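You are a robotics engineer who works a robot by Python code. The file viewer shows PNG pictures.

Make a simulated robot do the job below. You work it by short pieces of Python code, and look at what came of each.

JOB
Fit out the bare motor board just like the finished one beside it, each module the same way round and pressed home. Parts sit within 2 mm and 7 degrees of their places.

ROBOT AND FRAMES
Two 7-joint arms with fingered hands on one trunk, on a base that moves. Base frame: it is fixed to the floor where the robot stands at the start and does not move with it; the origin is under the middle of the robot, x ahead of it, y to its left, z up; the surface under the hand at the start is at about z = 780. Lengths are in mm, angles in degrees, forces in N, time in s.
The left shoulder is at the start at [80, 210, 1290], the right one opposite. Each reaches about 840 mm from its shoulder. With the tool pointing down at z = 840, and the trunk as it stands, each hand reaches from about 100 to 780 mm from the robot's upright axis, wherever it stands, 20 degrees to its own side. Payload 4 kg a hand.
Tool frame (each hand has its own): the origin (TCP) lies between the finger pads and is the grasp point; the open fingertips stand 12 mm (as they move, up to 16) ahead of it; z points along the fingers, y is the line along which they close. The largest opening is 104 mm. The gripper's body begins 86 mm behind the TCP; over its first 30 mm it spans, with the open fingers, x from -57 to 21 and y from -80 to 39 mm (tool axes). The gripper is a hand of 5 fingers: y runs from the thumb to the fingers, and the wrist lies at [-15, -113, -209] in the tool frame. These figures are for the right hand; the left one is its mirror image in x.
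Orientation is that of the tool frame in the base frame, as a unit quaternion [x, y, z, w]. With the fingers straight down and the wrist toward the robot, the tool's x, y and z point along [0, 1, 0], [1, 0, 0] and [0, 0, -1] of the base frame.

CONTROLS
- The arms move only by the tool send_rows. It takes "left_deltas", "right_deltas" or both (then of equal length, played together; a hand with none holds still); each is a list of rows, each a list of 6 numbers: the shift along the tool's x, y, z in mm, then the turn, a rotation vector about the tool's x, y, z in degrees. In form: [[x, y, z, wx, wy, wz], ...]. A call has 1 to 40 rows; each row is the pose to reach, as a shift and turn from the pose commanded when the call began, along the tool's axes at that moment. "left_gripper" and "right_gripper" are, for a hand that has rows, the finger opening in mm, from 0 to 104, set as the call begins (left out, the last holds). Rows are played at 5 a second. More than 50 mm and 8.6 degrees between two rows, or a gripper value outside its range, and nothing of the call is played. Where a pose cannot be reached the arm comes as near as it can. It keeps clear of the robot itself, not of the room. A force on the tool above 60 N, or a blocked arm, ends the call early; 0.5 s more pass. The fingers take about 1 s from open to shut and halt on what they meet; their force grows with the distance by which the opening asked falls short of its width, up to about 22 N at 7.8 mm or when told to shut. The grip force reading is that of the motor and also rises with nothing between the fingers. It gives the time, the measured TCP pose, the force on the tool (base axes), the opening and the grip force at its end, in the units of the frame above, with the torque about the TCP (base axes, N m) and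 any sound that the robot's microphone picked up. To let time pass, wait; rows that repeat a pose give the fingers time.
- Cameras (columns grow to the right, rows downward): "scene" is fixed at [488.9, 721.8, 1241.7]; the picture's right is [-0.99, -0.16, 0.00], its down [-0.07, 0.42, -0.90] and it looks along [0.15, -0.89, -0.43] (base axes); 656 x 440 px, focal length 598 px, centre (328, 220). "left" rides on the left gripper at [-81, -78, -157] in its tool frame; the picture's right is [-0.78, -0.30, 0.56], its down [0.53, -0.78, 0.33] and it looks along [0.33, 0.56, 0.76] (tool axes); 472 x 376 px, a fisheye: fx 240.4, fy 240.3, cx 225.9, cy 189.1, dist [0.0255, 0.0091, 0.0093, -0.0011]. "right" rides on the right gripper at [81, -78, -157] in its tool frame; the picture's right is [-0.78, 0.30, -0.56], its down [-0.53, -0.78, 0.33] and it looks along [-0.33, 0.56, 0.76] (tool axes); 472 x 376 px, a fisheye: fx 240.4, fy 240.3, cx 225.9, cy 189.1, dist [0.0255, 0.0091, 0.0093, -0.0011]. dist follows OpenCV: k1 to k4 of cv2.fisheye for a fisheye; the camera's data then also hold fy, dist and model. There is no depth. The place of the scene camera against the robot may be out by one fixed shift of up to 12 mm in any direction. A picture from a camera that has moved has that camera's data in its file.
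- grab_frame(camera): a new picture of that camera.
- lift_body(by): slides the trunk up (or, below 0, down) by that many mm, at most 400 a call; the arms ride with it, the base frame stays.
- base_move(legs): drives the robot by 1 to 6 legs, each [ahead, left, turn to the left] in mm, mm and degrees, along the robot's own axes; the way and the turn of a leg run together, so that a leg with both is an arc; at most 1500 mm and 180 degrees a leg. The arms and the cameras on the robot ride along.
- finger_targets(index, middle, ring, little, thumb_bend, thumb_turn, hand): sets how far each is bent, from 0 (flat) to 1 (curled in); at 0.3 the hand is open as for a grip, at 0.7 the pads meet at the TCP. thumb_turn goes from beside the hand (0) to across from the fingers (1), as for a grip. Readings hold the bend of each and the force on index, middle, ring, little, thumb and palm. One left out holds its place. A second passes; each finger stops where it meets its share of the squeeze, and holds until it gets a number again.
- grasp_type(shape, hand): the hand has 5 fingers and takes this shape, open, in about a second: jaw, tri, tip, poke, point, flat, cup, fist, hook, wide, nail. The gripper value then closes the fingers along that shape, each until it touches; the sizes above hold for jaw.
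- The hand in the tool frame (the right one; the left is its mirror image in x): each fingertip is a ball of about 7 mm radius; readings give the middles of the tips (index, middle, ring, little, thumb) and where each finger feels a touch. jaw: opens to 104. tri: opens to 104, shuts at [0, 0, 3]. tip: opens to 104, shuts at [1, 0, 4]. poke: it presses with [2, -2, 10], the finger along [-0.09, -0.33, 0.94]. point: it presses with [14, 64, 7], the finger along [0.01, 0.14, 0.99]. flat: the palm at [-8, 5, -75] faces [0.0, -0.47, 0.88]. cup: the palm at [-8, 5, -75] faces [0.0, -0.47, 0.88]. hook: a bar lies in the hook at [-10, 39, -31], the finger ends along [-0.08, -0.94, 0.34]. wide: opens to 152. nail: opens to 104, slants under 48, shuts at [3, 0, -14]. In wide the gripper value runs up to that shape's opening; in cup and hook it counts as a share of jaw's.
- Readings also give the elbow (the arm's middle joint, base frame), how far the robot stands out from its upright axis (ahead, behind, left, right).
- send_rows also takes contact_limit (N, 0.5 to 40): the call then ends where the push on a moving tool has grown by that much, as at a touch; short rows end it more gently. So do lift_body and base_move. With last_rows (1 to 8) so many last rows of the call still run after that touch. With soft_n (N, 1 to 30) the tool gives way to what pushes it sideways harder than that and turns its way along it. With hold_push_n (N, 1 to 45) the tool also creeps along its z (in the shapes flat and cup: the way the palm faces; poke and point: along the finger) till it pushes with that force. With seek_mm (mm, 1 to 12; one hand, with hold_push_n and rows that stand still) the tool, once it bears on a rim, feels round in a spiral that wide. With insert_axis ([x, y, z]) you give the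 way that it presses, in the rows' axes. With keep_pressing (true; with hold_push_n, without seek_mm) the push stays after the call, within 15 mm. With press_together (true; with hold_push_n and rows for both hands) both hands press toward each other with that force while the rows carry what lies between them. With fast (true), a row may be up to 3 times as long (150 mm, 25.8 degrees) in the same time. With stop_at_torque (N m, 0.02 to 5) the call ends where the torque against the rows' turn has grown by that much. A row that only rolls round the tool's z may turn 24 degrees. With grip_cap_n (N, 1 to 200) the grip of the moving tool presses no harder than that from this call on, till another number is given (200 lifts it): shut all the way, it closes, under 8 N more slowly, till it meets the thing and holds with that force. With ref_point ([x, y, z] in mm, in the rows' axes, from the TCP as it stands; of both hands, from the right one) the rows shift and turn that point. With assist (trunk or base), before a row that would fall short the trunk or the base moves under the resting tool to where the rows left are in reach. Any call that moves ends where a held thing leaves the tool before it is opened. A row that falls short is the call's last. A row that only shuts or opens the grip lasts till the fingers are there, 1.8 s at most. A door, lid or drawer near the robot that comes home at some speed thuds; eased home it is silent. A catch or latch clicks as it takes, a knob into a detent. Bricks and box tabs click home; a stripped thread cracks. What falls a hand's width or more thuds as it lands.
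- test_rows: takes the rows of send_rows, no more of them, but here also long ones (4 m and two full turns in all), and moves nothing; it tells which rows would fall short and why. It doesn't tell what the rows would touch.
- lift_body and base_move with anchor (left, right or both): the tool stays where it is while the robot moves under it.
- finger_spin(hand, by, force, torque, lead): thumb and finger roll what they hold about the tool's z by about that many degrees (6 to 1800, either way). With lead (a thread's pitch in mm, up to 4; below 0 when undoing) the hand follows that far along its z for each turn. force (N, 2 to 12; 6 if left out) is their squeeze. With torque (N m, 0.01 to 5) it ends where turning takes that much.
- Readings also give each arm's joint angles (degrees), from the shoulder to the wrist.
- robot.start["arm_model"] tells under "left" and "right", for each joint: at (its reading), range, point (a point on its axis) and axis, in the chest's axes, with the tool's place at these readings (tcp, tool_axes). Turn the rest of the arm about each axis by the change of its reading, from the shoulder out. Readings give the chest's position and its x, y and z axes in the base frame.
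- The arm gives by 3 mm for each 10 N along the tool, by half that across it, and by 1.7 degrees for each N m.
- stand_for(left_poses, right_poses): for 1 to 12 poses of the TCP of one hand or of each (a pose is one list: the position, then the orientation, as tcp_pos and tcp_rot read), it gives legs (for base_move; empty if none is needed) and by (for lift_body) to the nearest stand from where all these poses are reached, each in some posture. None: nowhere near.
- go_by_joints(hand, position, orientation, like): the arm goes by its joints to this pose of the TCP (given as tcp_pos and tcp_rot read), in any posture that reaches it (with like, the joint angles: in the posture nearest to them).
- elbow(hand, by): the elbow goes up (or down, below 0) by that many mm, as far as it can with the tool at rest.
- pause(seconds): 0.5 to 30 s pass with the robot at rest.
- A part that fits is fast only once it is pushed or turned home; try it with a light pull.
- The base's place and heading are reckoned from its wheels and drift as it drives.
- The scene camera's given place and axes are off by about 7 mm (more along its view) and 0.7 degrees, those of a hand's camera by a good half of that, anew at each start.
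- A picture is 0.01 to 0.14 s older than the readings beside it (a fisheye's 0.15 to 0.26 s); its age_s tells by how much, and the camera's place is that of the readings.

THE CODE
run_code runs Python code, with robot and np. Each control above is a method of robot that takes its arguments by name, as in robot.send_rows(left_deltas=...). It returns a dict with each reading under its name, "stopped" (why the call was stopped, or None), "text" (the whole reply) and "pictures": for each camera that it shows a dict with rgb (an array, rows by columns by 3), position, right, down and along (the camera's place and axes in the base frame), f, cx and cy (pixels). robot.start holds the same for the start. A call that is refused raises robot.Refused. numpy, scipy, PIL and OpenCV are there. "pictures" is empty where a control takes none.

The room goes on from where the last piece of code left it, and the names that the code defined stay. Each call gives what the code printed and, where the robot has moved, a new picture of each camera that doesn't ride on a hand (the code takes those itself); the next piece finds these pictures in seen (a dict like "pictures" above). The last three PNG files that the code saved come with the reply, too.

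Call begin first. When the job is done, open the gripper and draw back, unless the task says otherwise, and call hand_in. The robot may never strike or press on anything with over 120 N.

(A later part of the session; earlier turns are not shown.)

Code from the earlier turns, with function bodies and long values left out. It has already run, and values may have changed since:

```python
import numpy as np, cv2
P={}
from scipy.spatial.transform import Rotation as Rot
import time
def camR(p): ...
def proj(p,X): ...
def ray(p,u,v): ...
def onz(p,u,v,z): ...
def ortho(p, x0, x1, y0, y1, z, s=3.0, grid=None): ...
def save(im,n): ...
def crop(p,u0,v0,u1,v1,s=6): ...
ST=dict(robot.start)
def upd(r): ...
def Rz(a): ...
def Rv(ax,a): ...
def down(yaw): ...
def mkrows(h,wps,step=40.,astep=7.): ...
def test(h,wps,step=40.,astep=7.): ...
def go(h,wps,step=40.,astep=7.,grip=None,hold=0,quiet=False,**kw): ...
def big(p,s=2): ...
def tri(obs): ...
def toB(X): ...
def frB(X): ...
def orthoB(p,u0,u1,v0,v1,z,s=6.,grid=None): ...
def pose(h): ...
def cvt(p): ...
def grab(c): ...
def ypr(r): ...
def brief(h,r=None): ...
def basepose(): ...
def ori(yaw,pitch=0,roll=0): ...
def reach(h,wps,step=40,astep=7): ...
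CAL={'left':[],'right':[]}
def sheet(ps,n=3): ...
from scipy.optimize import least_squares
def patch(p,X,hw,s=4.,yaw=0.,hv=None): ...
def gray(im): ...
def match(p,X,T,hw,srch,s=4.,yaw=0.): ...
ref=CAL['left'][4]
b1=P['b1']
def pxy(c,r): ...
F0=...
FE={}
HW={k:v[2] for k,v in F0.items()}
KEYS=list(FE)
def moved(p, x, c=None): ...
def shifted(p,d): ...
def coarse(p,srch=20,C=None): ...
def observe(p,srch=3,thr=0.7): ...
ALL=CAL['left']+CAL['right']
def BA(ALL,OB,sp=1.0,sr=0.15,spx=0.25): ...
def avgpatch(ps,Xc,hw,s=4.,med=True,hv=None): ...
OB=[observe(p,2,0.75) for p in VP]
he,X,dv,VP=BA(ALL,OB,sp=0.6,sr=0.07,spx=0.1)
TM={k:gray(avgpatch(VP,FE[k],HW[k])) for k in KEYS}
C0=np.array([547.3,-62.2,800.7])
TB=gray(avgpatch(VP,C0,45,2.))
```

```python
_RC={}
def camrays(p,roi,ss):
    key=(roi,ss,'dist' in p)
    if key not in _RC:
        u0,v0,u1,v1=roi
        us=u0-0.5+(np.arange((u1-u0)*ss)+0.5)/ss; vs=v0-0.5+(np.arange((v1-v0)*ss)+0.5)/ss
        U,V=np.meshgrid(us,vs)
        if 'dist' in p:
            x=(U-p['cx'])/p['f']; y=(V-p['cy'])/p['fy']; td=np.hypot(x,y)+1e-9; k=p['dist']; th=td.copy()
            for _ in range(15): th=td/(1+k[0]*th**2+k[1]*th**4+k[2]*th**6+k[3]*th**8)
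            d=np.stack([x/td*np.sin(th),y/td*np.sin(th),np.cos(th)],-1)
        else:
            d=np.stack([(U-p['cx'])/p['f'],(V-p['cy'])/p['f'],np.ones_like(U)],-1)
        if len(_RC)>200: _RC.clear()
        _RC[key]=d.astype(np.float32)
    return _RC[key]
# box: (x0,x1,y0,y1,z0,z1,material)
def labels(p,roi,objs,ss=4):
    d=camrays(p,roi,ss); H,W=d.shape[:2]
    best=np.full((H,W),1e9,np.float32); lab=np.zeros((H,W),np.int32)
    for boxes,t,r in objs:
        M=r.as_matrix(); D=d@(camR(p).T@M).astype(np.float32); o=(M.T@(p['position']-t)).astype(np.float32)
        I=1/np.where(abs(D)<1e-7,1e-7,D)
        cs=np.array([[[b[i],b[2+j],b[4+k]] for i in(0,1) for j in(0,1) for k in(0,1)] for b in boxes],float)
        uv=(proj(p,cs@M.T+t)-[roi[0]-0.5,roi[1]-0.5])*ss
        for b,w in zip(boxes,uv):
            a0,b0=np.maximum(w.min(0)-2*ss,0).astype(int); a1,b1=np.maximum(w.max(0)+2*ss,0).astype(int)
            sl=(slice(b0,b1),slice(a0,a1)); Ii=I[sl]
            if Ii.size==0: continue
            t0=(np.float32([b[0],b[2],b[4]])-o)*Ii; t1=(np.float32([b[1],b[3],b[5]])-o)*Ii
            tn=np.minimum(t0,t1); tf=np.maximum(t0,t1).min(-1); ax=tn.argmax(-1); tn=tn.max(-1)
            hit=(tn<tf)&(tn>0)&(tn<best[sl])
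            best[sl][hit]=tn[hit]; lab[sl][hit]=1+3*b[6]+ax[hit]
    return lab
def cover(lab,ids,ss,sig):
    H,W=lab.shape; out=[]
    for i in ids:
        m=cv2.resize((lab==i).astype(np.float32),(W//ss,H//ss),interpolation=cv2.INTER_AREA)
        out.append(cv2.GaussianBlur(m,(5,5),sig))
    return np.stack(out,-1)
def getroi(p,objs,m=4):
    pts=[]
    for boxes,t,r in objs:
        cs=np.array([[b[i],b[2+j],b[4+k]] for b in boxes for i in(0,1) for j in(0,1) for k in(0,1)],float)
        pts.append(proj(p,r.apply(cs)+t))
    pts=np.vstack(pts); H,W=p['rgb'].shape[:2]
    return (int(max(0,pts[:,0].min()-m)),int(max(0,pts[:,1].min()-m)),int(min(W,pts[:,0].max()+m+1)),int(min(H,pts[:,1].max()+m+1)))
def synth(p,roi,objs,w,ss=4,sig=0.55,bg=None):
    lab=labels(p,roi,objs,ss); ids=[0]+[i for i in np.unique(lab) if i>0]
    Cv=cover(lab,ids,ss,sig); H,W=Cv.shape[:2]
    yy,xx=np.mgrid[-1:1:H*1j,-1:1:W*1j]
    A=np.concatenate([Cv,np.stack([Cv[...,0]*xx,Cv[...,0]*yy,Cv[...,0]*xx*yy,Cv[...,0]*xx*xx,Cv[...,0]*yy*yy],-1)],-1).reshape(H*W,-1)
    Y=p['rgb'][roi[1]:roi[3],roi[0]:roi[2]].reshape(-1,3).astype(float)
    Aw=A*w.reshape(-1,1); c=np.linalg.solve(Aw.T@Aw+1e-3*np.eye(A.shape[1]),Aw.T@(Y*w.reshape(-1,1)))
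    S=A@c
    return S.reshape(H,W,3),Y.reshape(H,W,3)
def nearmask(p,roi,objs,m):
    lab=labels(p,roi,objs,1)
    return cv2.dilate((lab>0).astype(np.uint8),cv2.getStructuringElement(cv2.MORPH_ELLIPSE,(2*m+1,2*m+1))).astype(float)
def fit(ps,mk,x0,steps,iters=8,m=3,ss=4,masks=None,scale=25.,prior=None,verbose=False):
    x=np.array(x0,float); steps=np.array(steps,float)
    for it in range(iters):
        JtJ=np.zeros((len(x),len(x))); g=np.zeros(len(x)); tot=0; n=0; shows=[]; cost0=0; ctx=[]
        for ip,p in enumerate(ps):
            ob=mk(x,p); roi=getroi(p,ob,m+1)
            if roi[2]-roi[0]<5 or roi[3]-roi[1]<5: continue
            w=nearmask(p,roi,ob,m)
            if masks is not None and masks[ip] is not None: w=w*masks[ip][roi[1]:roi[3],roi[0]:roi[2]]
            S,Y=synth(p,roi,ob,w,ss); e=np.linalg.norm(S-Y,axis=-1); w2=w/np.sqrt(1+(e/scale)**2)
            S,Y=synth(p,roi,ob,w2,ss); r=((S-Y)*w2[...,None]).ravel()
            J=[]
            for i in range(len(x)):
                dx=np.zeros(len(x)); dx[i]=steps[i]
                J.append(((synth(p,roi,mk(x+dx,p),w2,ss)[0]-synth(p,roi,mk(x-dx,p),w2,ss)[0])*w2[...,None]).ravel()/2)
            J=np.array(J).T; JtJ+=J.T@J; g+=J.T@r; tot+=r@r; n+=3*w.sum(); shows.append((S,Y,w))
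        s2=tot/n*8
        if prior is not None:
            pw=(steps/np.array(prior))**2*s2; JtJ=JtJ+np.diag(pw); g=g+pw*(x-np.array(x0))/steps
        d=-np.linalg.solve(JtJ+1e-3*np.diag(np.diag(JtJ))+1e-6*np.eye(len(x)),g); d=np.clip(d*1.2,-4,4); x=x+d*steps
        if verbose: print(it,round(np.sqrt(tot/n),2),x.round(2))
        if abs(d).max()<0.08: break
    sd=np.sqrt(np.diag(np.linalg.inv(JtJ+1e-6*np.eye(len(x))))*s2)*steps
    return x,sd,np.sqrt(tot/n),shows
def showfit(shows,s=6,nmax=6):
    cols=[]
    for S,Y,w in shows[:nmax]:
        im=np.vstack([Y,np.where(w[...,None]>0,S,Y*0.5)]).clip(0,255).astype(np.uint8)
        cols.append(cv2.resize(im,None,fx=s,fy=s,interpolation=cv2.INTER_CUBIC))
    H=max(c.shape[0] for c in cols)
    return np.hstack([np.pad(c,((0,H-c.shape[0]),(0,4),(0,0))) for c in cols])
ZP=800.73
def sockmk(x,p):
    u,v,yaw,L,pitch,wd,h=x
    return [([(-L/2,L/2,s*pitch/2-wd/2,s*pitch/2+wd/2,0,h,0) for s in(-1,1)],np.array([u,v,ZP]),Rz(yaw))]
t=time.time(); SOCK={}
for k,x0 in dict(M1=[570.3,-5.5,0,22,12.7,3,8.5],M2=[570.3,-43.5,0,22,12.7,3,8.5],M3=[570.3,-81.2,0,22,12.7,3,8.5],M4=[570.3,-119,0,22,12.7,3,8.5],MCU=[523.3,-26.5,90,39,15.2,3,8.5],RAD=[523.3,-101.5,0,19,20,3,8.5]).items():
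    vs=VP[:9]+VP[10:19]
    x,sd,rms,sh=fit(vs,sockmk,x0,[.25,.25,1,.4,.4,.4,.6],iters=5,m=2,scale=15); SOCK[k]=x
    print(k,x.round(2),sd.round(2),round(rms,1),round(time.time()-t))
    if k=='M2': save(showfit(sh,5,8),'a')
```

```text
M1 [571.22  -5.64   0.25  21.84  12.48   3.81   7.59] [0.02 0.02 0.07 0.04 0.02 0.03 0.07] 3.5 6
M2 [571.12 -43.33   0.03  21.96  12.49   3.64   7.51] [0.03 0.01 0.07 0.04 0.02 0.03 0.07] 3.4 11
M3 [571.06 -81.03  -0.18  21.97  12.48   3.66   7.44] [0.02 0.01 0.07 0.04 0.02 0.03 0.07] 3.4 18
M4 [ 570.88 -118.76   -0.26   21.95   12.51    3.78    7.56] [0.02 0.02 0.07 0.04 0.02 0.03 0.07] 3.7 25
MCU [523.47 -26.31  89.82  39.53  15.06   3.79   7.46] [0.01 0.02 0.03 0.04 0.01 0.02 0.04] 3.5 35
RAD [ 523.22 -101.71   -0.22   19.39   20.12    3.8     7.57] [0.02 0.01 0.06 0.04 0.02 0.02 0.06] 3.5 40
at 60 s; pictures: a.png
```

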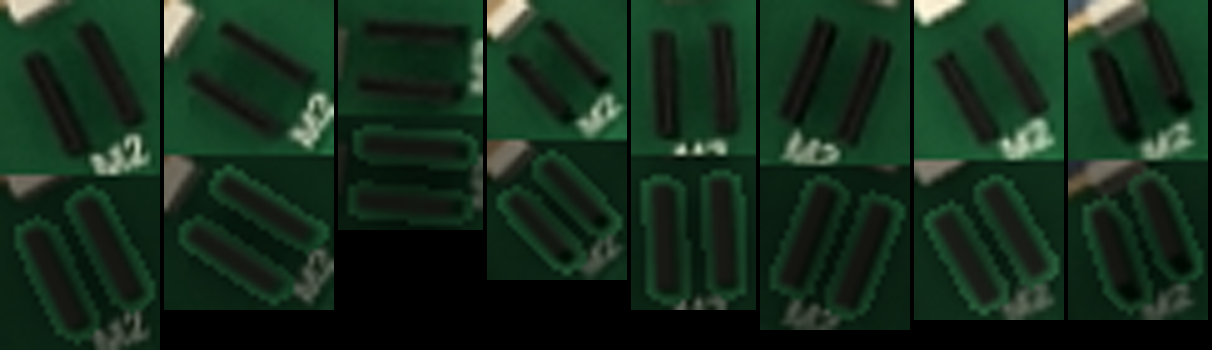

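```python
for k in('p1','p2','p3','p4'): KEYS.remove(k)
OB=[{k:v for k,v in o.items() if k in KEYS} for o in OB]
def BA(ALL,OB,sp=0.6,sr=0.07,spx=0.1):
    n=len(ALL); nk=len(KEYS)
    def unpack(x): return {'left':x[:6],'right':x[6:12]},x[12:12+3*nk].reshape(-1,3),x[12+3*nk:].reshape(-1,6)
    def cams(x):
        he,X,dv=unpack(x); out=[]
        for p,d in zip(ALL,dv):
            q=moved(p,he[p['cam']]); Rr=Rot.from_rotvec(np.radians(d[3:])); q=dict(q)
            q['position']=p['tp']+Rr.apply(q['position']-p['tp'])+d[:3]
            for k in('right','down','along'): q[k]=Rr.apply(q[k])
            out.append(q)
        return out
    def res(x):
        he,X,dv=unpack(x); r=[]
        for q,o in zip(cams(x),OB):
            idx=[KEYS.index(k) for k in o]
            r.append(((proj(q,X[idx])-np.array(list(o.values())))/spx).ravel())
        r.append((dv[:,:3]/sp).ravel()); r.append((dv[:,3:]/sr).ravel()); r.append(x[:12]/np.array([6,6,6,1,1,1]*2))
        r.append([(np.linalg.norm(X[0]-X[3])+np.linalg.norm(X[1]-X[2])-2*np.hypot(176,116))/0.05])
        return np.concatenate(r)
    x0=np.concatenate([np.zeros(12),np.array([FE[k] for k in KEYS]).ravel(),np.zeros(6*n)])
    s=least_squares(res,x0,loss='soft_l1',x_scale='jac',max_nfev=60)
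    he,X,dv=unpack(s.x); m=sum(2*len(o) for o in OB)
    print('px rms',np.sqrt(np.mean(s.fun[:m]**2))*spx,'med',np.median(abs(s.fun[:m]))*spx)
    return he,X,dv,cams(s.x)
HE,X,dv,VP=BA(ALL,OB)
print(HE); print(dv.std(0))
for k,x in zip(KEYS,X): FE[k]=x.copy(); print(k,x.round(2))
TM={k:gray(avgpatch(VP,FE[k],HW[k])) for k in KEYS}
ZP=np.mean([FE[k][2] for k in('M1','M2','M3','M4','t1','t2','t3','t4')])
C0=np.array([547.3,-62.2,ZP]); TB=gray(avgpatch(VP,C0,45,2.))
for k in SOCK:
    x,sd,rms,sh=fit(VP[:9]+VP[10:19],sockmk,SOCK[k],[.25,.25,1,.4,.4,.4,.6],iters=3,m=2,scale=15); SOCK[k]=x
    print(k,x.round(2))
def cgrab(c):
    p=grab(c); return moved(p,HE[c]) if c in HE else p
go('right',[([560,-160,980],ori(0)),([450,-330,1000],ori(0))])
FB=[]
for pos,rr in [([590,240,900],ori(0)),([600,170,900],ori(-45)),([530,240,890],ori(40)),([520,220,890],ori(0,-30,0)),([590,170,900],ori(0,0,30)),([600,230,890],ori(0,0,-25))]:
    ok,t=reach('left',[(pos,rr)])
    if not ok: print('skip',pos,t[:200]); continue
    go('left',[(pos,rr)],hold=3)
    FB.append(cgrab('left'))
save(sheet(FB),'a')
```

```text
px rms 0.048914520083971916 med 0.02800582770336746
{'left': array([-3.24077327,  2.28559654,  3.86226911, -0.26552638, -0.17687301,  0.2617259 ]), 'right': array([ 0.30747761, -0.11307756,  2.56873504, -0.58221623,  0.1136042 ,  0.2165973 ])}
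[0.66846988 0.57084919 0.46995267 0.02933299 0.02428211 0.06384255]
w1 [605.7   25.56 790.06]
w2 [ 605.23 -150.29  790.03]
w3 [489.58  25.88 790.17]
w4 [ 489.05 -150.07  789.94]
M1 [554.2   -4.82 800.35]
M2 [554.26 -42.8  800.39]
M3 [554.26 -80.95 800.37]
M4 [ 554.22 -119.23  800.31]
t1 [504.27 -38.2  800.44]
t2 [504.31 -52.62 800.41]
t3 [504.31 -67.84 800.41]
t4 [504.31 -85.14 800.45]
cap [519.18 -70.32 809.64]
M1 [571.42  -5.24   0.28  21.96  12.56   3.83   7.66]
M2 [571.35 -43.17   0.05  22.09  12.57   3.65   7.57]
M3 [571.31 -81.1   -0.15  22.1   12.56   3.68   7.49]
M4 [ 571.15 -119.08   -0.22   22.07   12.59    3.81    7.57]
MCU [523.38 -26.07  89.84  39.78  15.15   3.82   7.53]
RAD [ 523.18 -101.94   -0.19   19.52   20.25    3.83    7.6 ]
right pos [ 450.7 -330.  1000.8] ypr [-0.2  0.2 -0. ] F [ 0.1  0.1 -0.2] w 39.6 gf 0.1 ff [0.0, 0.0, 0.0, 0.0, 0.1, 0.1] J [  17.    9.   11.  125.   15. -100.  -21.] stopped: None
left pos [589.2 240.4 900.6] ypr [-0.2 -0.2 -0.3] F [-0.8 -0.4  0.6] w 39.9 gf 0.1 ff [0.0, 0.0, 0.1, 0.0, 0.0, 0.0] J [-29.  26.  55.  90.  -3. -72. -30.] stopped: None
left pos [601.4 166.7 898.7] ypr [-45.1   0.4   0.1] F [ 0.1 -0.1  0.6] w 39.9 gf 0.0 ff [0.0, 0.1, 0.0, 0.0, 0.0, 0.0] J [-18.  34.  45.  76.  11. -88. -69.] stopped: None
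left pos [530.5 241.8 890. ] ypr [40.1 -0.3 -0.2] F [-0.1 -0.6  0.2] w 39.9 gf 0.0 ff [0.1, 0.0, 0.0, 0.1, 0.0, 0.0] J [-53.  14.  61. 100. -30. -73.  28.] stopped: None
left pos [519.3 218.5 890.3] ypr [  0.4 -29.8  -0.2] F [-0.3  0.5  0. ] w 39.9 gf 0.1 ff [0.1, 0.0, 0.0, 0.0, 0.0, 0.0] J [-57. -31.  44. 104. -19. -20.  44.] stopped: None
left pos [589.5 170.2 900. ] ypr [-0.3  0.2 29.8] F [-0.6  0.3  0. ] w 39.9 gf 0.1 ff [0.0, 0.1, 0.0, 0.0, 0.1, 0.1] J [-63.  32.  68.  86. -52. -57. -12.] stopped: None
left pos [600.  229.4 888.4] ypr [  0.   -0.2 -25. ] F [-0.8  0.2  0.5] w 39.9 gf 0.0 ff [0.0, 0.0, 0.1, 0.0, 0.0, 0.1] J [-22.  43.  78.  78.   2. -82. -47.] stopped: None
at 77 s; pictures: scene, a.png
```

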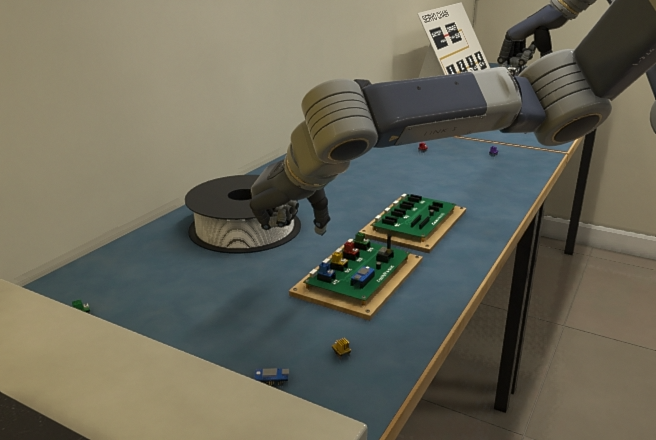

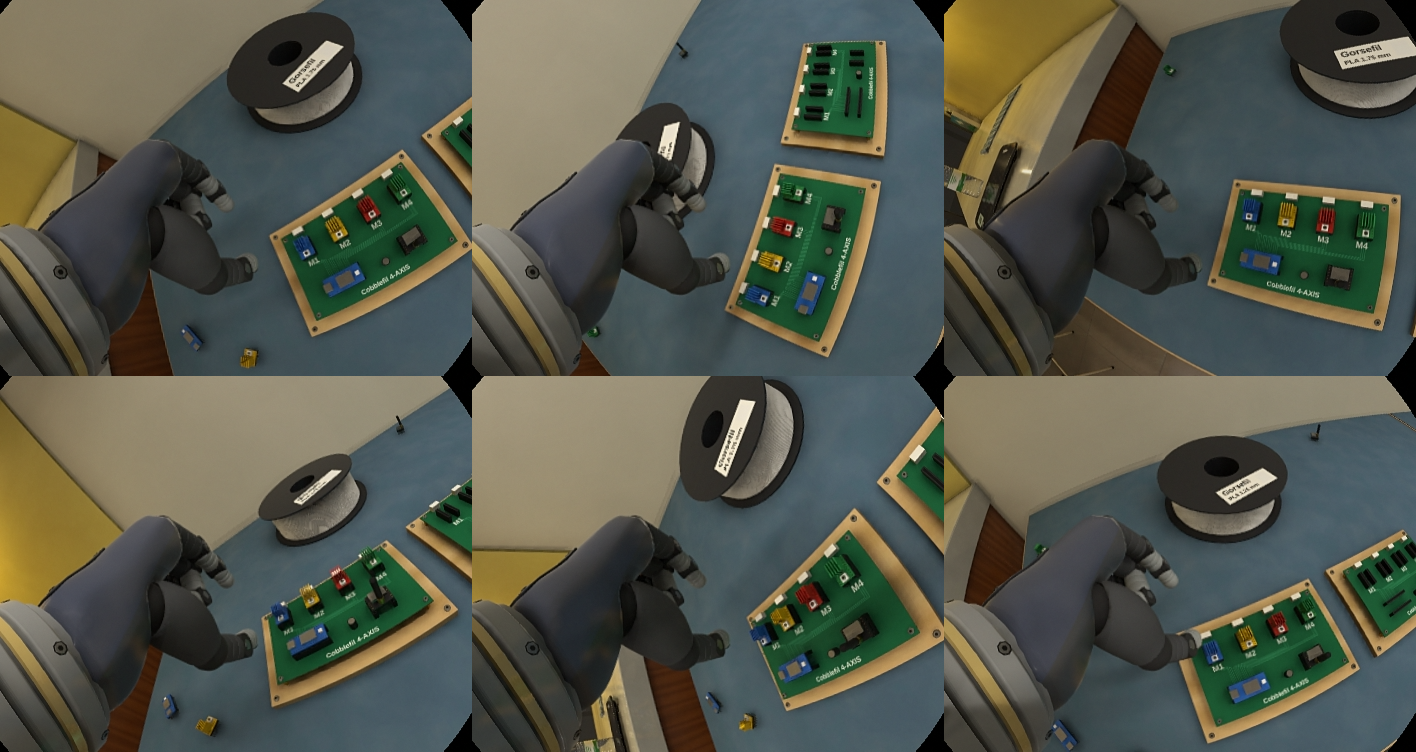

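```python
def wmove(p,d,piv):
    Rr=Rot.from_rotvec(np.radians(d[3:6])); q=dict(p)
    q['position']=piv+Rr.apply(p['position']-piv)+d[:3]
    for k in('right','down','along'): q[k]=Rr.apply(p[k])
    return q
def pnp(p,o,sp=5,sr=0.3,spx=0.1):
    X=np.array([FE[k] for k in o]); U=np.array(list(o.values()))
    f=lambda d: np.concatenate([((proj(wmove(p,d,C0),X)-U)/spx).ravel(),d[:3]/sp,d[3:]/sr])
    s=least_squares(f,np.zeros(6),loss='cauchy',f_scale=2.)
    e=np.linalg.norm(s.fun[:-6].reshape(-1,2),axis=1)*spx
    return wmove(p,s.x,C0),s.x,e
def locate(p,off=(0,0,0),srch=8,sr=0.3,verbose=True):
    # camera in the board's frame (= bench frame as first measured)
    p0=shifted(p,off)
    ds={}
    for k in KEYS:
        u,s_=match(p0,FE[k],TM[k],HW[k],srch)
        if s_>0.7: ds[k]=onz(p0,u[0],u[1],FE[k][2])-FE[k]
    D=np.array(list(ds.values())); cnt=[(np.linalg.norm(D-d,axis=1)<1.5).sum() for d in D]
    d=D[np.argmax(cnt)]; d=D[np.linalg.norm(D-d,axis=1)<1.5].mean(0)
    q=shifted(p0,-d)
    for sr_ in(3,1.5):
        o=observe(q,sr_,0.78); q,x,e=pnp(shifted(p0,-d),o,sr=sr)
    q['corr']=np.concatenate([np.array(off)-d+x[:3],x[3:]]); q['nf']=len(o)
    if verbose: print('locate n',len(o),'corr',q['corr'].round(2),'err',np.median(e).round(2),e.max().round(2))
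    return q
FBL=[locate(p,(0,-217,0)) for p in FB]
def zoom(p,X,hw=22,s=8):
    u=proj(p,X); u0=int(round(u[0]))-hw; v0=int(round(u[1]))-hw
    im=np.pad(p['rgb'],((200,200),(200,200),(0,0)))[v0+200:v0+200+2*hw,u0+200:u0+200+2*hw]
    return cv2.resize(im,None,fx=s,fy=s,interpolation=cv2.INTER_CUBIC)
save(np.vstack([np.hstack([zoom(p,[*SOCK[k][:2],815],26,5) for p in FBL]) for k in('M2','M3','MCU','RAD')]),'a')
```

```text
locate n 13 corr [  -1.09 -219.8     1.36    0.15    0.14   -0.04] err 0.04 0.08
locate n 13 corr [   0.34 -220.62    0.6    -0.15   -0.08    0.42] err 0.06 0.13
locate n 13 corr [  -0.46 -219.87    0.78    0.02   -0.13    0.05] err 0.07 0.18
locate n 12 corr [   0.34 -219.25    1.42   -0.07   -0.05   -0.1 ] err 0.05 0.19
locate n 13 corr [   0.35 -220.47    1.47    0.12    0.2    -0.07] err 0.05 0.18
locate n 12 corr [   1.34 -219.53    0.22    0.01   -0.04   -0.01] err 0.07 0.1
at 77 s; pictures: a.png
```

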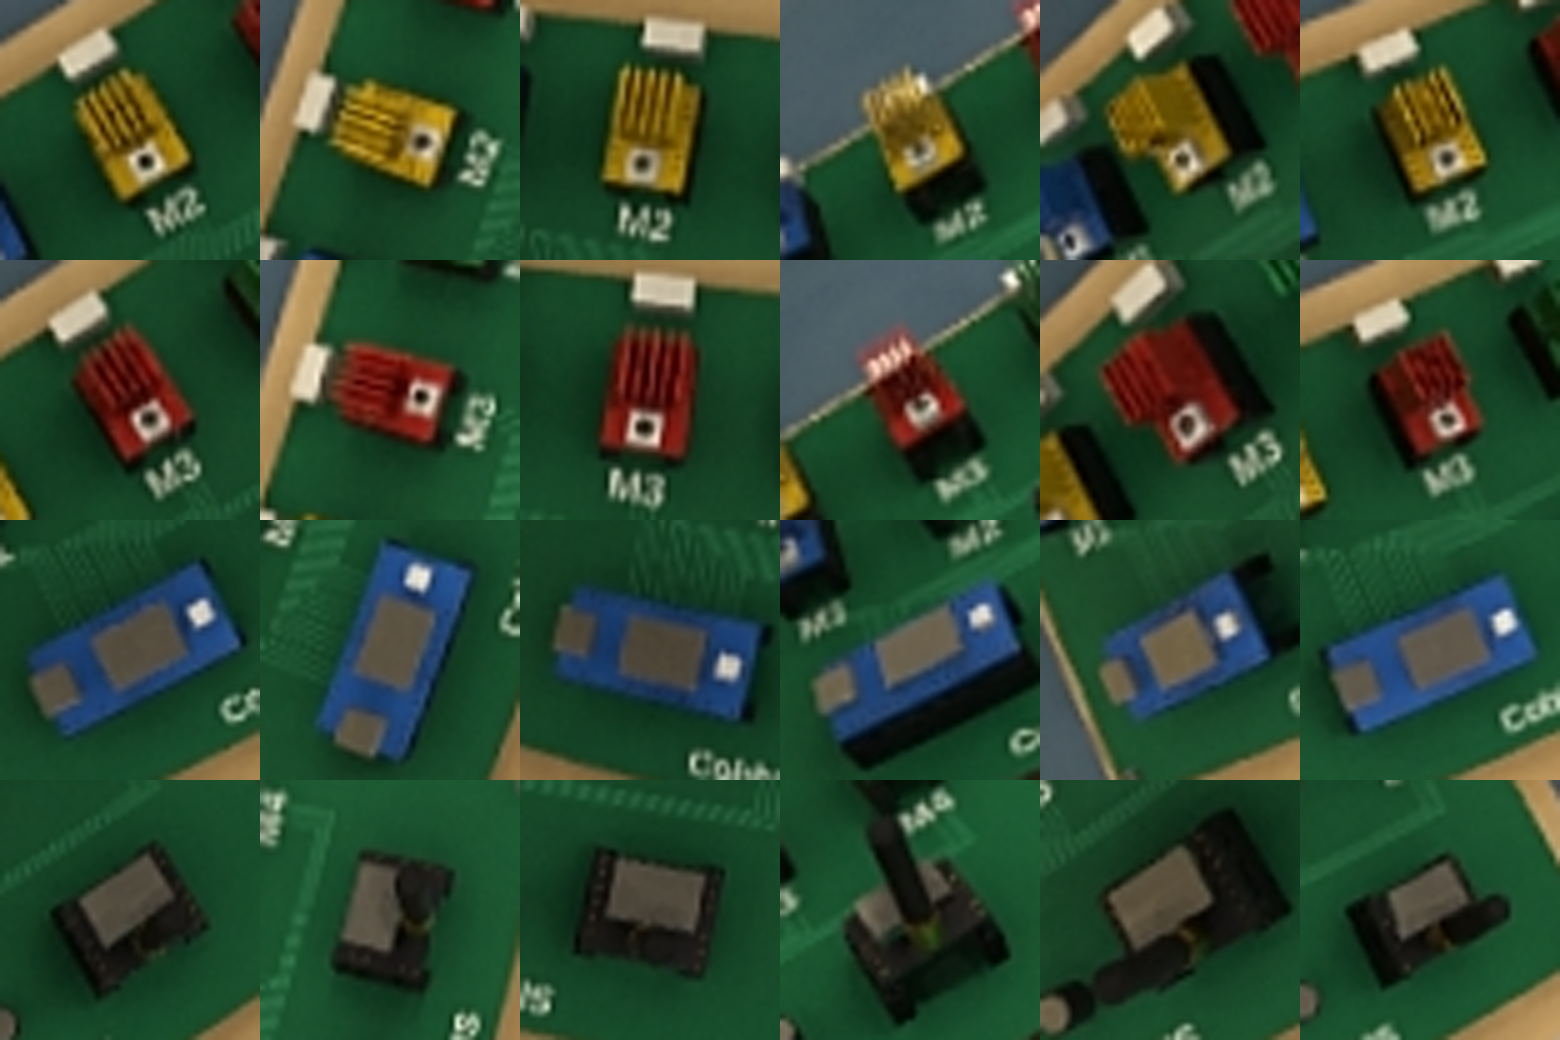

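```python
def drvboxes(g,pins=False):
    L,W,hx,hl,hw,hh,px,ps,ph=g
    B=[(-L/2,L/2,-W/2,W/2,-1.6,0,1),(hx-hl/2,hx+hl/2,-hw/2,hw/2,0,2,2)]
    for i in range(5):
        yc=(i-2)*(hw-1.2)/4; B.append((hx-hl/2,hx+hl/2,yc-.6,yc+.6,2,hh,3))
    B+=[(px-ps/2,px+ps/2,-ps/2,ps/2,0,ph,4),(px-1.4,px+1.4,-1.4,1.4,ph,ph+.5,5)]
    for s in(-1,1):
        B.append((-10.2,10.2,s*6.35-1.27,s*6.35+1.27,-4.1,-1.6,6))
    return B
def mcuboxes(g):
    L,W,ux,ul,uw,uh,cx,cl,cw,ch,bx,bs,bh=g
    B=[(-L/2,L/2,-W/2,W/2,-1.6,0,1),(ux-ul/2,ux+ul/2,-uw/2,uw/2,0,uh,2),(cx-cl/2,cx+cl/2,-cw/2,cw/2,0,ch,3),(bx-bs/2,bx+bs/2,-bs/2,bs/2,0,bh,4)]
    for s in(-1,1): B.append((-19,19,s*7.62-1.27,s*7.62+1.27,-4.1,-1.6,6))
    return B
def radboxes(g):
    L,W,cx,cl,cw,ch,ax,aw,ah=g
    B=[(-L/2,L/2,-W/2,W/2,-1.6,0,1),(cx-cl/2,cx+cl/2,-cw/2,cw/2,0,ch,3),(ax-2.5,ax+2.5,-2.5,2.5,0,6,4),(ax-aw/2,ax+aw/2,-aw/2,aw/2,6,ah,5)]
    for s in(-1,1): B.append((-8.9,8.9,s*10.16-1.27,s*10.16+1.27,-4.1,-1.6,6))
    return B
GEO={}; SEAT={}
for k,fn,g0,yw in [('M2',drvboxes,[21,16,3.5,12,13,10,-7,6,3],0),('M3',drvboxes,[21,16,3.5,12,13,10,-7,6,3],0),('M1',drvboxes,[21,16,3.5,12,13,10,-7,6,3],0),('MCU',mcuboxes,[39,18.5,17,7.5,8.5,3,-1.5,16,11.5,2.5,-15,4,2],90),('RAD',radboxes,[19.5,24,2,10.5,16,3,-6,5.5,40],0)]:
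    so=sockmk(SOCK[k],None)
    mk=lambda x,p: so+[(fn(x[4:]),x[:3],Rz(x[3]))]
    x0=[*SOCK[k][:2],813,yw]+g0
    x,sd,rms,sh=fit(FBL,mk,x0,[.3,.3,.5,1]+[.4]*len(g0),iters=9,m=2,scale=25,prior=[3,3,3,3]+[4]*len(g0))
    print(k,(x[:2]-SOCK[k][:2]).round(2),x[2:4].round(2),x[4:].round(2),round(rms,1)); GEO[k]=x[4:]; SEAT[k]=x[:4]
    if k in('M2','MCU','RAD'): save(showfit(sh,5),k)
```

```text
M2 [-0.28 -0.02] [812.86  -0.16] [20.88 15.87  3.89 11.93 11.61 10.81 -6.59  6.14  3.06] 7.3
M3 [ 0.02 -0.06] [812.79  -0.1 ] [19.82 15.8   3.49 11.47 11.53 10.87 -7.01  6.02  2.93] 6.5
M1 [-0.39  0.12] [812.73   0.19] [20.55 15.78  3.98 11.76 11.74 10.72 -6.6   6.09  3.08] 6.0
MCU [-0.05 -0.18] [812.49  89.87] [ 38.27  18.4   16.28   7.66   8.52   3.67  -1.9   15.91  11.56   3.45 -14.9    4.11   2.7 ] 5.1
RAD [ 0.2  -0.06] [811.2    0.12] [17.76 23.52  2.81 10.09 16.32  4.57 -5.63  4.86 39.4 ] 5.1
at 77 s; pictures: M2.png, MCU.png, RAD.png
```

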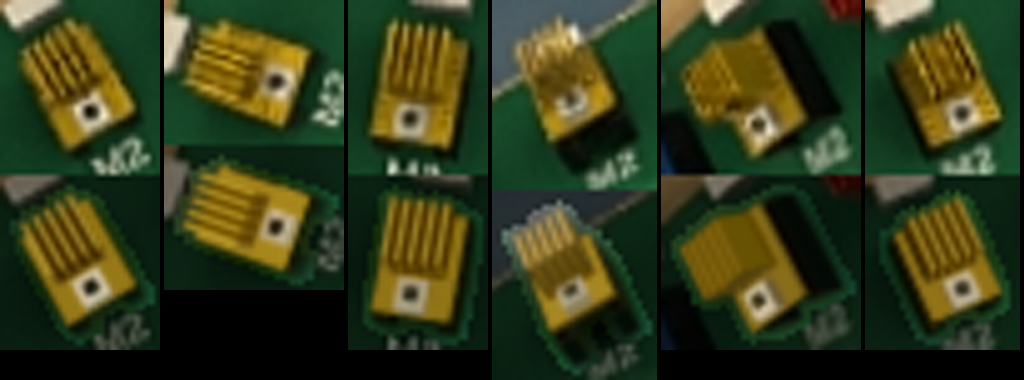

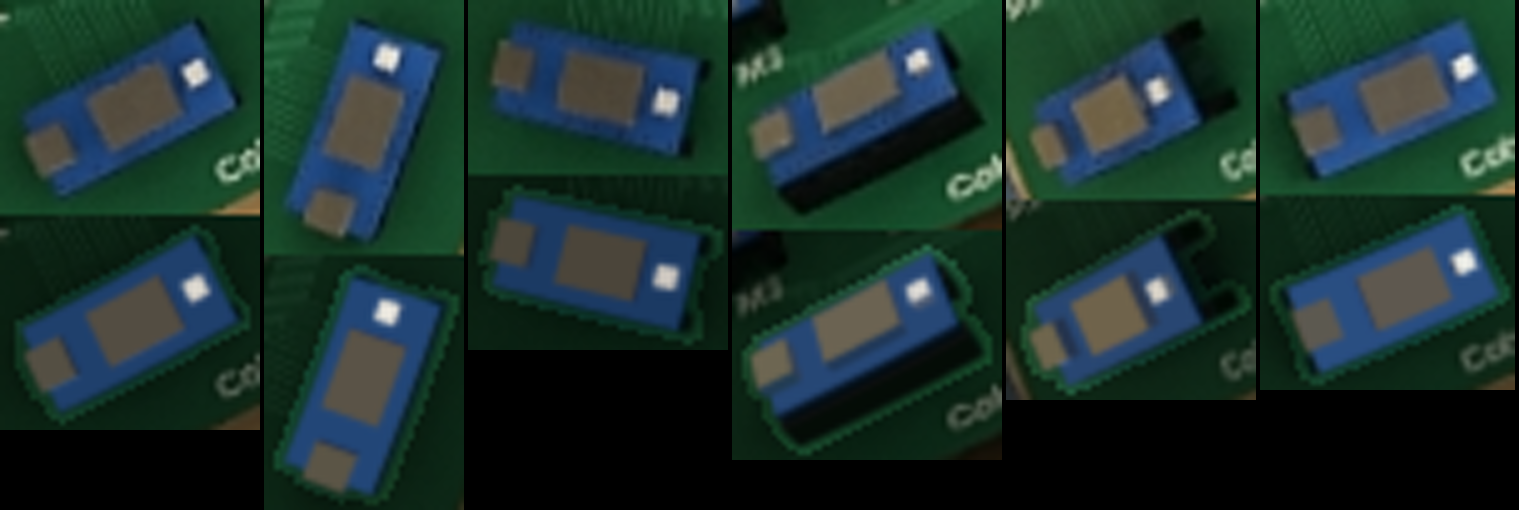

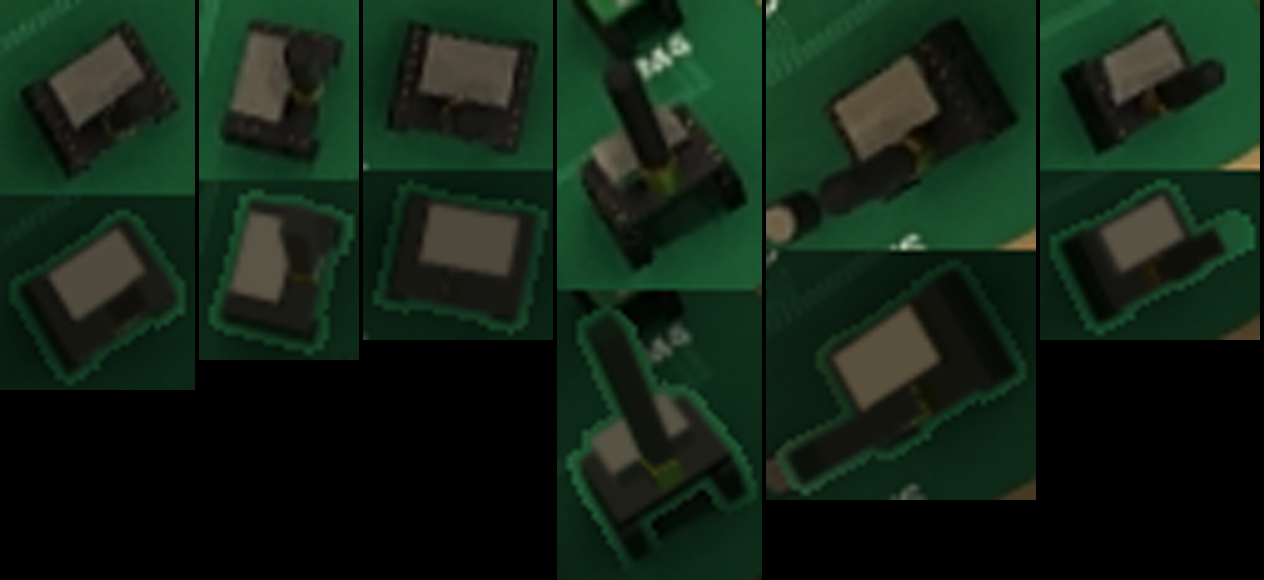

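```python
DRV=drvboxes([20.4,15.8,3.6,11.7,11.7,10.8,-6.9,6.1,3.0])
MCU=mcuboxes([38.3,18.4,16.3,7.7,8.5,3.6,-1.9,15.9,11.6,3.4,-14.9,4.1,2.6])
def withpins(B,pitch,n,pl=6.):
    return B+[((i-(n-1)/2)*2.54-.32,(i-(n-1)/2)*2.54+.32,s*pitch/2-.32,s*pitch/2+.32,-4.1-pl,-4.1,7) for s in(-1,1) for i in range(n)]
LV=[]
for pos,rr in [([560,380,880],ori(0)),([520,370,860],ori(0,-30,0))]:
    ok,t=reach('left',[([560,300,920],ori(0)),(pos,rr)])
    if not ok: print('skip',pos,t[:200]); continue
    go('left',[([560,300,920],ori(0)),(pos,rr)] if not LV else [(pos,rr)],hold=3)
    LV.append(cgrab('left'))
save(np.hstack([big(p) for p in LV]),'a')
save(np.vstack([np.hstack([zoom(p,X,26,7) for p in LV+FB[3:5]]) for X in([489,330,790],[535,412,790])]),'b')
```

```text
left pos [560.6 381.4 882.8] ypr [-0.2  0.1 -0.1] F [-0.1  0.5 -0.2] w 39.9 gf 0.1 ff [0.0, 0.1, 0.1, 0.1, 0.0, 0.0] J [ -9.  39.  70.  80.  -3. -76. -63.] stopped: None
left pos [521.  370.7 857.6] ypr [ -0.1 -30.2   0.3] F [ 0.6  0.6 -0.9] w 39.9 gf 0.1 ff [0.0, 0.1, 0.0, 0.1, 0.0, 0.0] J [-35.  19. 103.  86.  50. -65. -89.] stopped: None
at 80 s; pictures: scene, a.png, b.png
```

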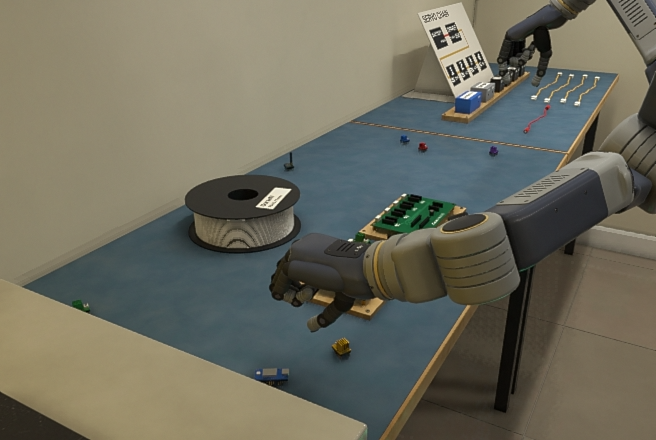

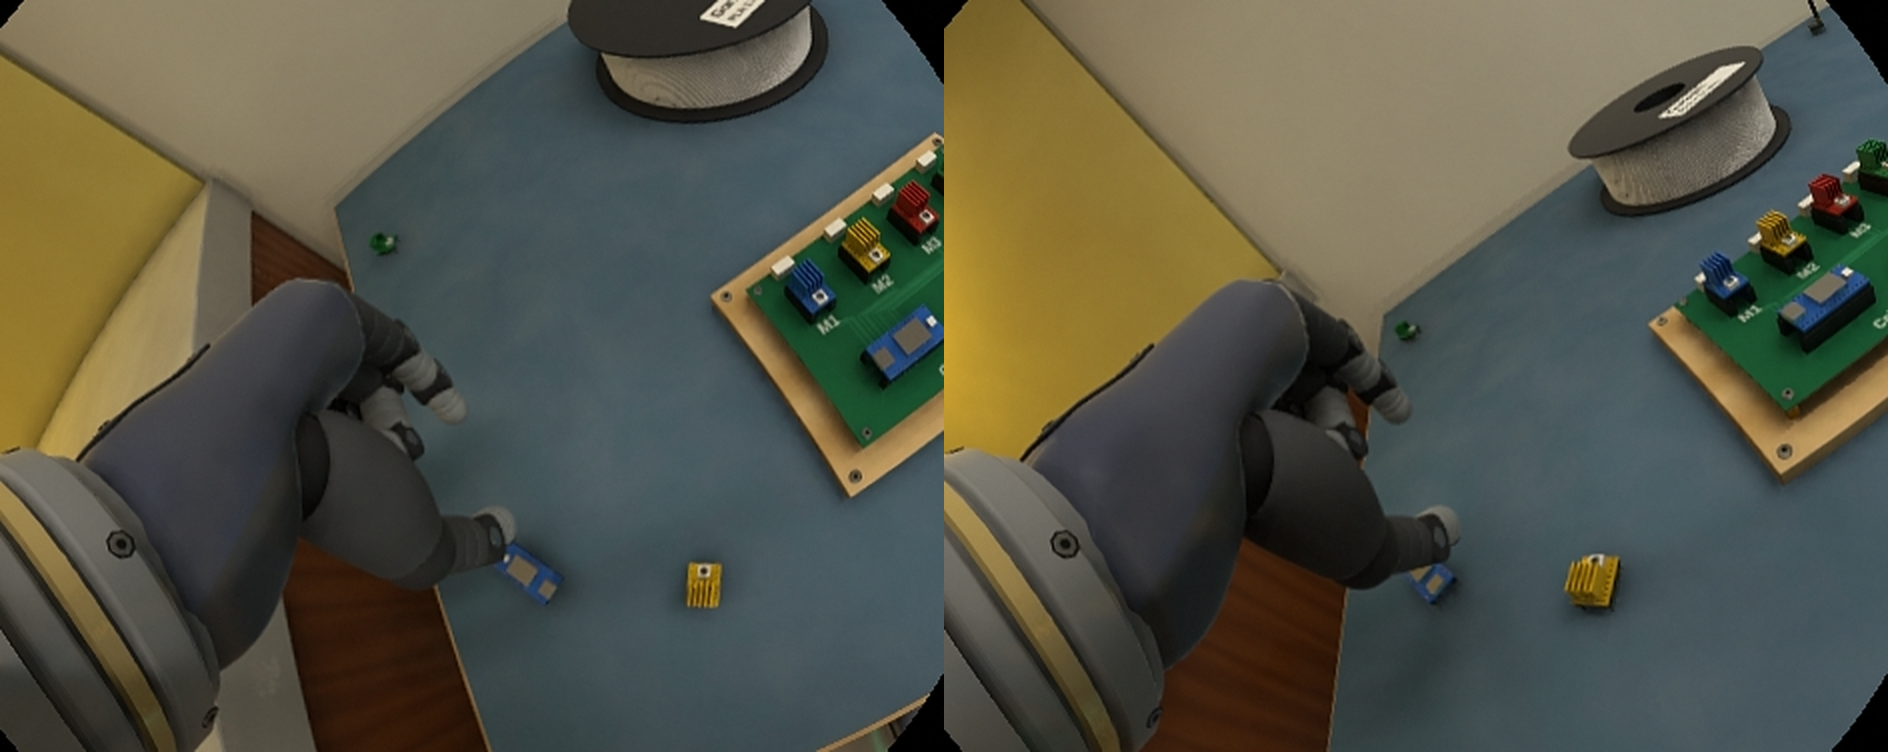

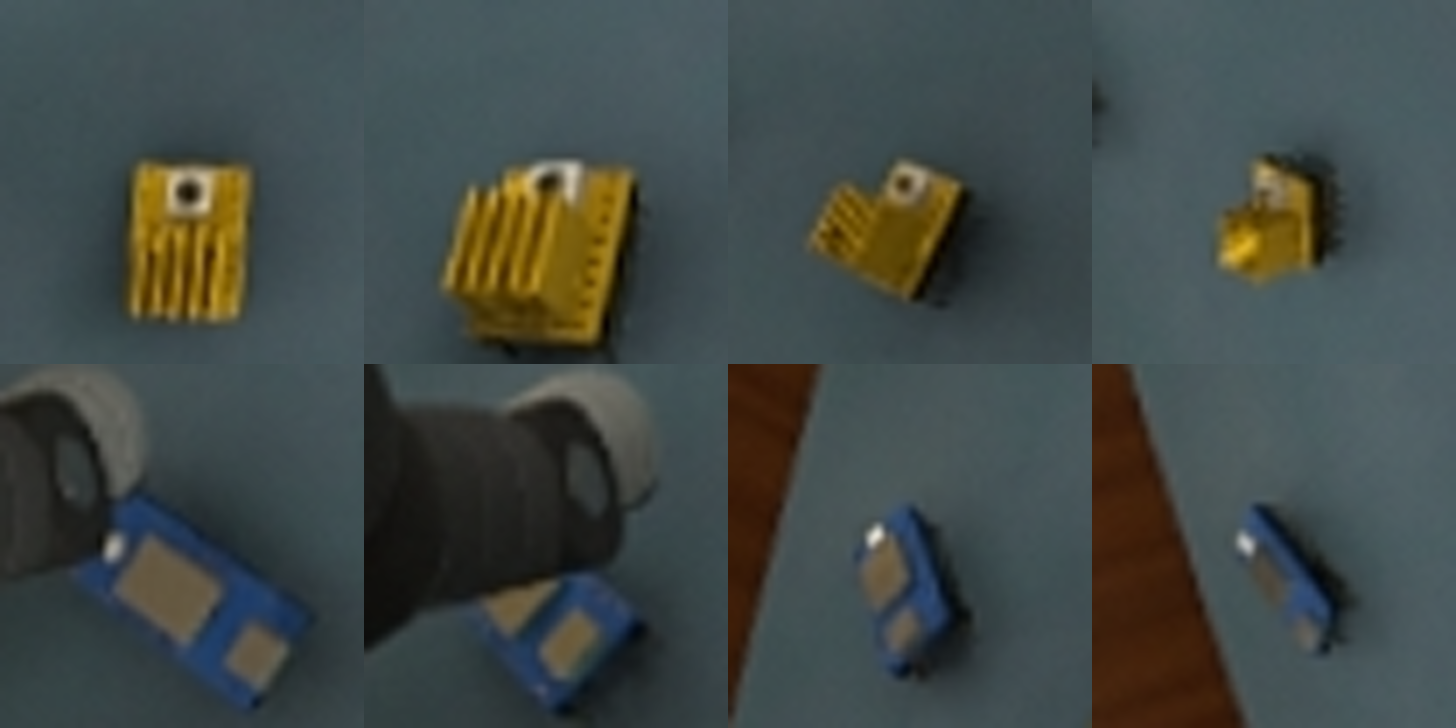

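```python
DRVP=withpins(DRV,12.7,8); MCUP=withpins(MCU,15.24,15)
def fit1(ps,boxes,x0,fixz=None,masks=None,iters=10,scale=25,m=3):
    if fixz is None: mk=lambda x,p:[(boxes,x[:3],Rz(x[3]))]; st=[.4,.4,.5,2]
    else: mk=lambda x,p:[(boxes,np.array([x[0],x[1],fixz]),Rz(x[2]))]; st=[.4,.4,2]
    return fit(ps,mk,x0,st,iters=iters,masks=masks,scale=scale,m=m)
def findyaw(p,boxes,X,yaws=range(0,360,10)):
    best=[]
    roi=getroi(p,[([(-22,22,-22,22,-5,10,0)],np.array(X,float),Rz(0))],2); w=np.ones((roi[3]-roi[1],roi[2]-roi[0]))
    for a in yaws:
        S,Y=synth(p,roi,[(boxes,np.array(X,float),Rz(a))],w,2); best.append((np.sqrt(np.mean((S-Y)**2)),a))
    return sorted(best)[:3]
print(onz(LV[0],704/2,585/2,790),onz(LV[0],530/2,573/2,790))
print(findyaw(LV[0],DRV,onz(LV[0],704/2,585/2,790)))
save(np.hstack([ortho(p,450,580,300,450,790,4,20) for p in (LV[0],FB[0])]),'a')
```

```text
[480.57925636 332.52285102 790.        ] [526.03499703 413.67614339 790.        ]
[(np.float64(7.718851300230969), 150), (np.float64(8.444967462705764), 160), (np.float64(8.969204447383358), 330)]
at 80 s; pictures: a.png
```

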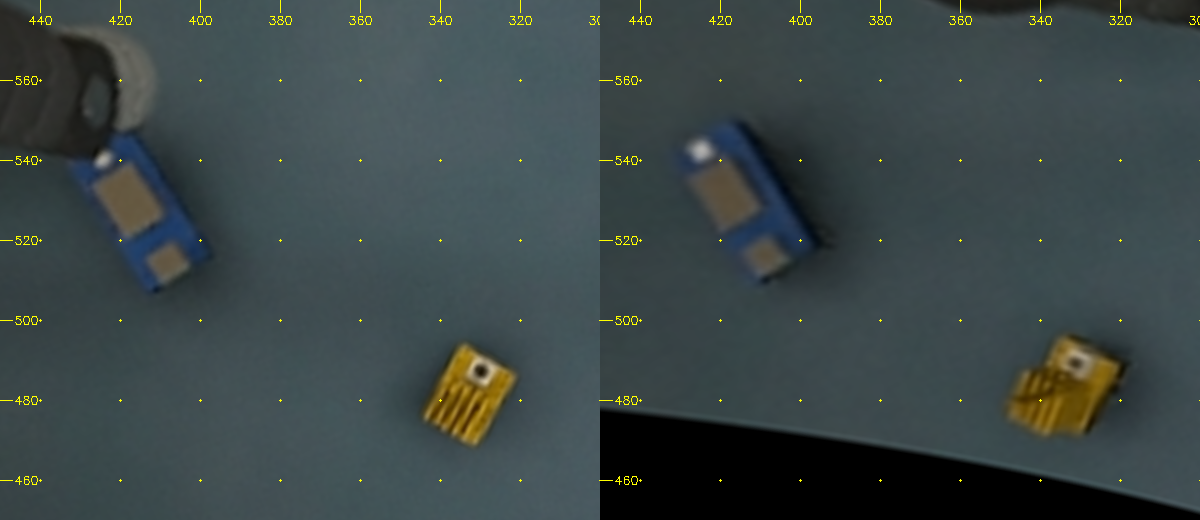

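```python
x,sd,rms,sh=fit1(LV,DRVP,[481.5,332.5,790,150]); print(x.round(2),sd.round(2),rms)
for p in LV+FB[3:5]:
    x1,sd,rms,_=fit1([p],DRVP,[x[0],x[1],x[3]],fixz=790.1); print(x1.round(2),rms)
save(showfit(sh,7),'a'); Y0=x
go('left',[([520,340,900],ori(0))])
print(ST['left_elbow'])
print(reach('left',[([481,332,860],ori(60)),([481,332,800],ori(60))]))
print(reach('left',[([481,332,900],ori(60)),([520,200,920],ori(0)),([571,-43,900],ori(-90)),([571,-43,820],ori(-90))]))
```

```text
[481.3  333.   789.66 150.08] [0.04 0.03 0.08 0.17] 7.496701190552373
[481.33 332.87 150.37] 7.55523349962192
[480.95 332.97 150.17] 7.464054988158119
[481.48 332.27 151.12] 5.918535401773635
[482.07 331.57 152.53] 6.6669750344999965
left pos [518.4 339.7 901.7] ypr [ 0.3  0.5 -0.1] F [-0.2 -0.1 -0.4] w 39.9 gf 0.0 ff [0.1, 0.0, 0.0, 0.0, 0.0, 0.0] J [-24.  31.  76.  96.   0. -82. -56.] stopped: None
[279.1, 8.0, 1029.5]
(True, 'every row is in reach\nleft fingertips at the last pose, as now bent (base frame): [[589.0, 157.0, 796.0], [559.0, 144.0, 847.0], [547.0, 155.0, 855.0], [538.0, 163.0, 860.0], [547.0, 122.0, 797.0]]')
(True, 'every row is in reach\nleft fingertips at the last pose, as now bent (base frame): [[509.0, -268.0, 816.0], [528.0, -242.0, 867.0], [544.0, -245.0, 875.0], [556.0, -247.0, 881.0], [528.0, -217.0, 817.0]]')
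at 82 s; pictures: scene, a.png
```

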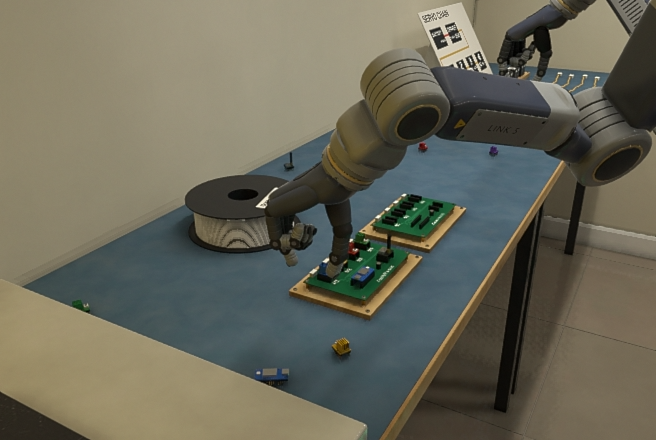

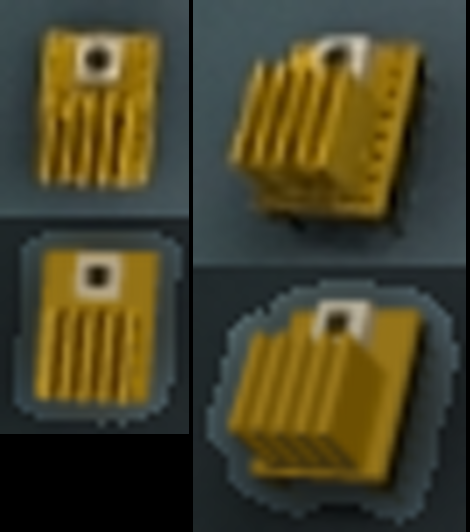

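```python
def rel(h,d=(0,0,0),rot=None,n=1,hold=2,grip=None,quiet=False,piv=None,**kw):
    # shift d (bench axes) and turn rot (Rotation, bench axes) about piv (default TCP)
    p,r=pose(h); d=np.array(d,float); rv=np.zeros(3) if rot is None else rot.as_rotvec()
    rows=[]
    for i in range(1,n+1):
        f=i/n; Rr=Rot.from_rotvec(rv*f); dd=d*f
        if piv is not None: dd=dd+Rr.apply(p-piv)-(p-piv)
        rows.append([float(v) for v in list(r.inv().apply(dd))+list(np.degrees(r.inv().apply(rv*f)))])
    rows+=[rows[-1]]*hold
    a={h+'_deltas':rows}
    if grip is not None: a[h+'_gripper']=grip
    r=upd(robot.send_rows(**a,**kw))
    if not quiet: brief(h)
    return r
def tips(h): return np.array(ST[h+'_fingertips'])[[0,4]]
g=Y0[:3]+Rz(Y0[3]).apply([2,0,0]); g[2]=799.8
go('left',[([g[0],g[1],880],ori(60)),(g+[0,0,25],ori(60))],grip=24,hold=3)
p=cgrab('left'); print(tips('left'))
x1,sd,rms,sh=fit1([p],DRVP,[Y0[0],Y0[1],Y0[3]],fixz=790.1); print(x1.round(2),rms)
def draw(p,objs,X,hw=50,s=8,pts=()):
    im=zoom(p,X,hw,s); u=proj(p,X); o=np.round(u)-hw
    cv=lambda Q: tuple(np.round(((proj(p,Q)-o+0.5)*s-0.5)*16).astype(int).tolist())
    for boxes,t,r in objs:
        for b in boxes:
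            c=[r.apply([b[i],b[2+j],b[5]])+t for i,j in((0,0),(0,1),(1,1),(1,0))]
            for i in range(4): cv2.line(im,cv(c[i]),cv(c[(i+1)%4]),(255,0,255),1,cv2.LINE_AA,4)
    for Q,rad in pts:
        rr=rad/np.linalg.norm(Q-p['position'])*p['f']*s
        cv2.circle(im,cv(Q),int(rr*16),(0,255,255),1,cv2.LINE_AA,4)
    return im
def tipsW(h,p): return [(p['tp']+p['tr'].apply(t),7) for t in tips(h)]
save(draw(p,[(DRV[:1],np.array([*x1[:2],790.1]),Rz(x1[2]))],p['tp'],60,7,tipsW('left',p)),'a')
```

```text
left pos [480.9 333.9 825. ] ypr [59.9 -0.1 -0.2] F [-0.1  0.2  0.2] w 21.8 gf 0.1 ff [0.1, 0.0, 0.0, 0.0, 0.0, 0.0] J [-56.  41. 108.  93. -46. -44.  13.] stopped: None
[[ -0.2  18.9   4. ]
 [  0.3 -20.1   3.9]]
[482.81 333.3  149.7 ] 7.005419029340845
at 85 s; pictures: scene, a.png
```

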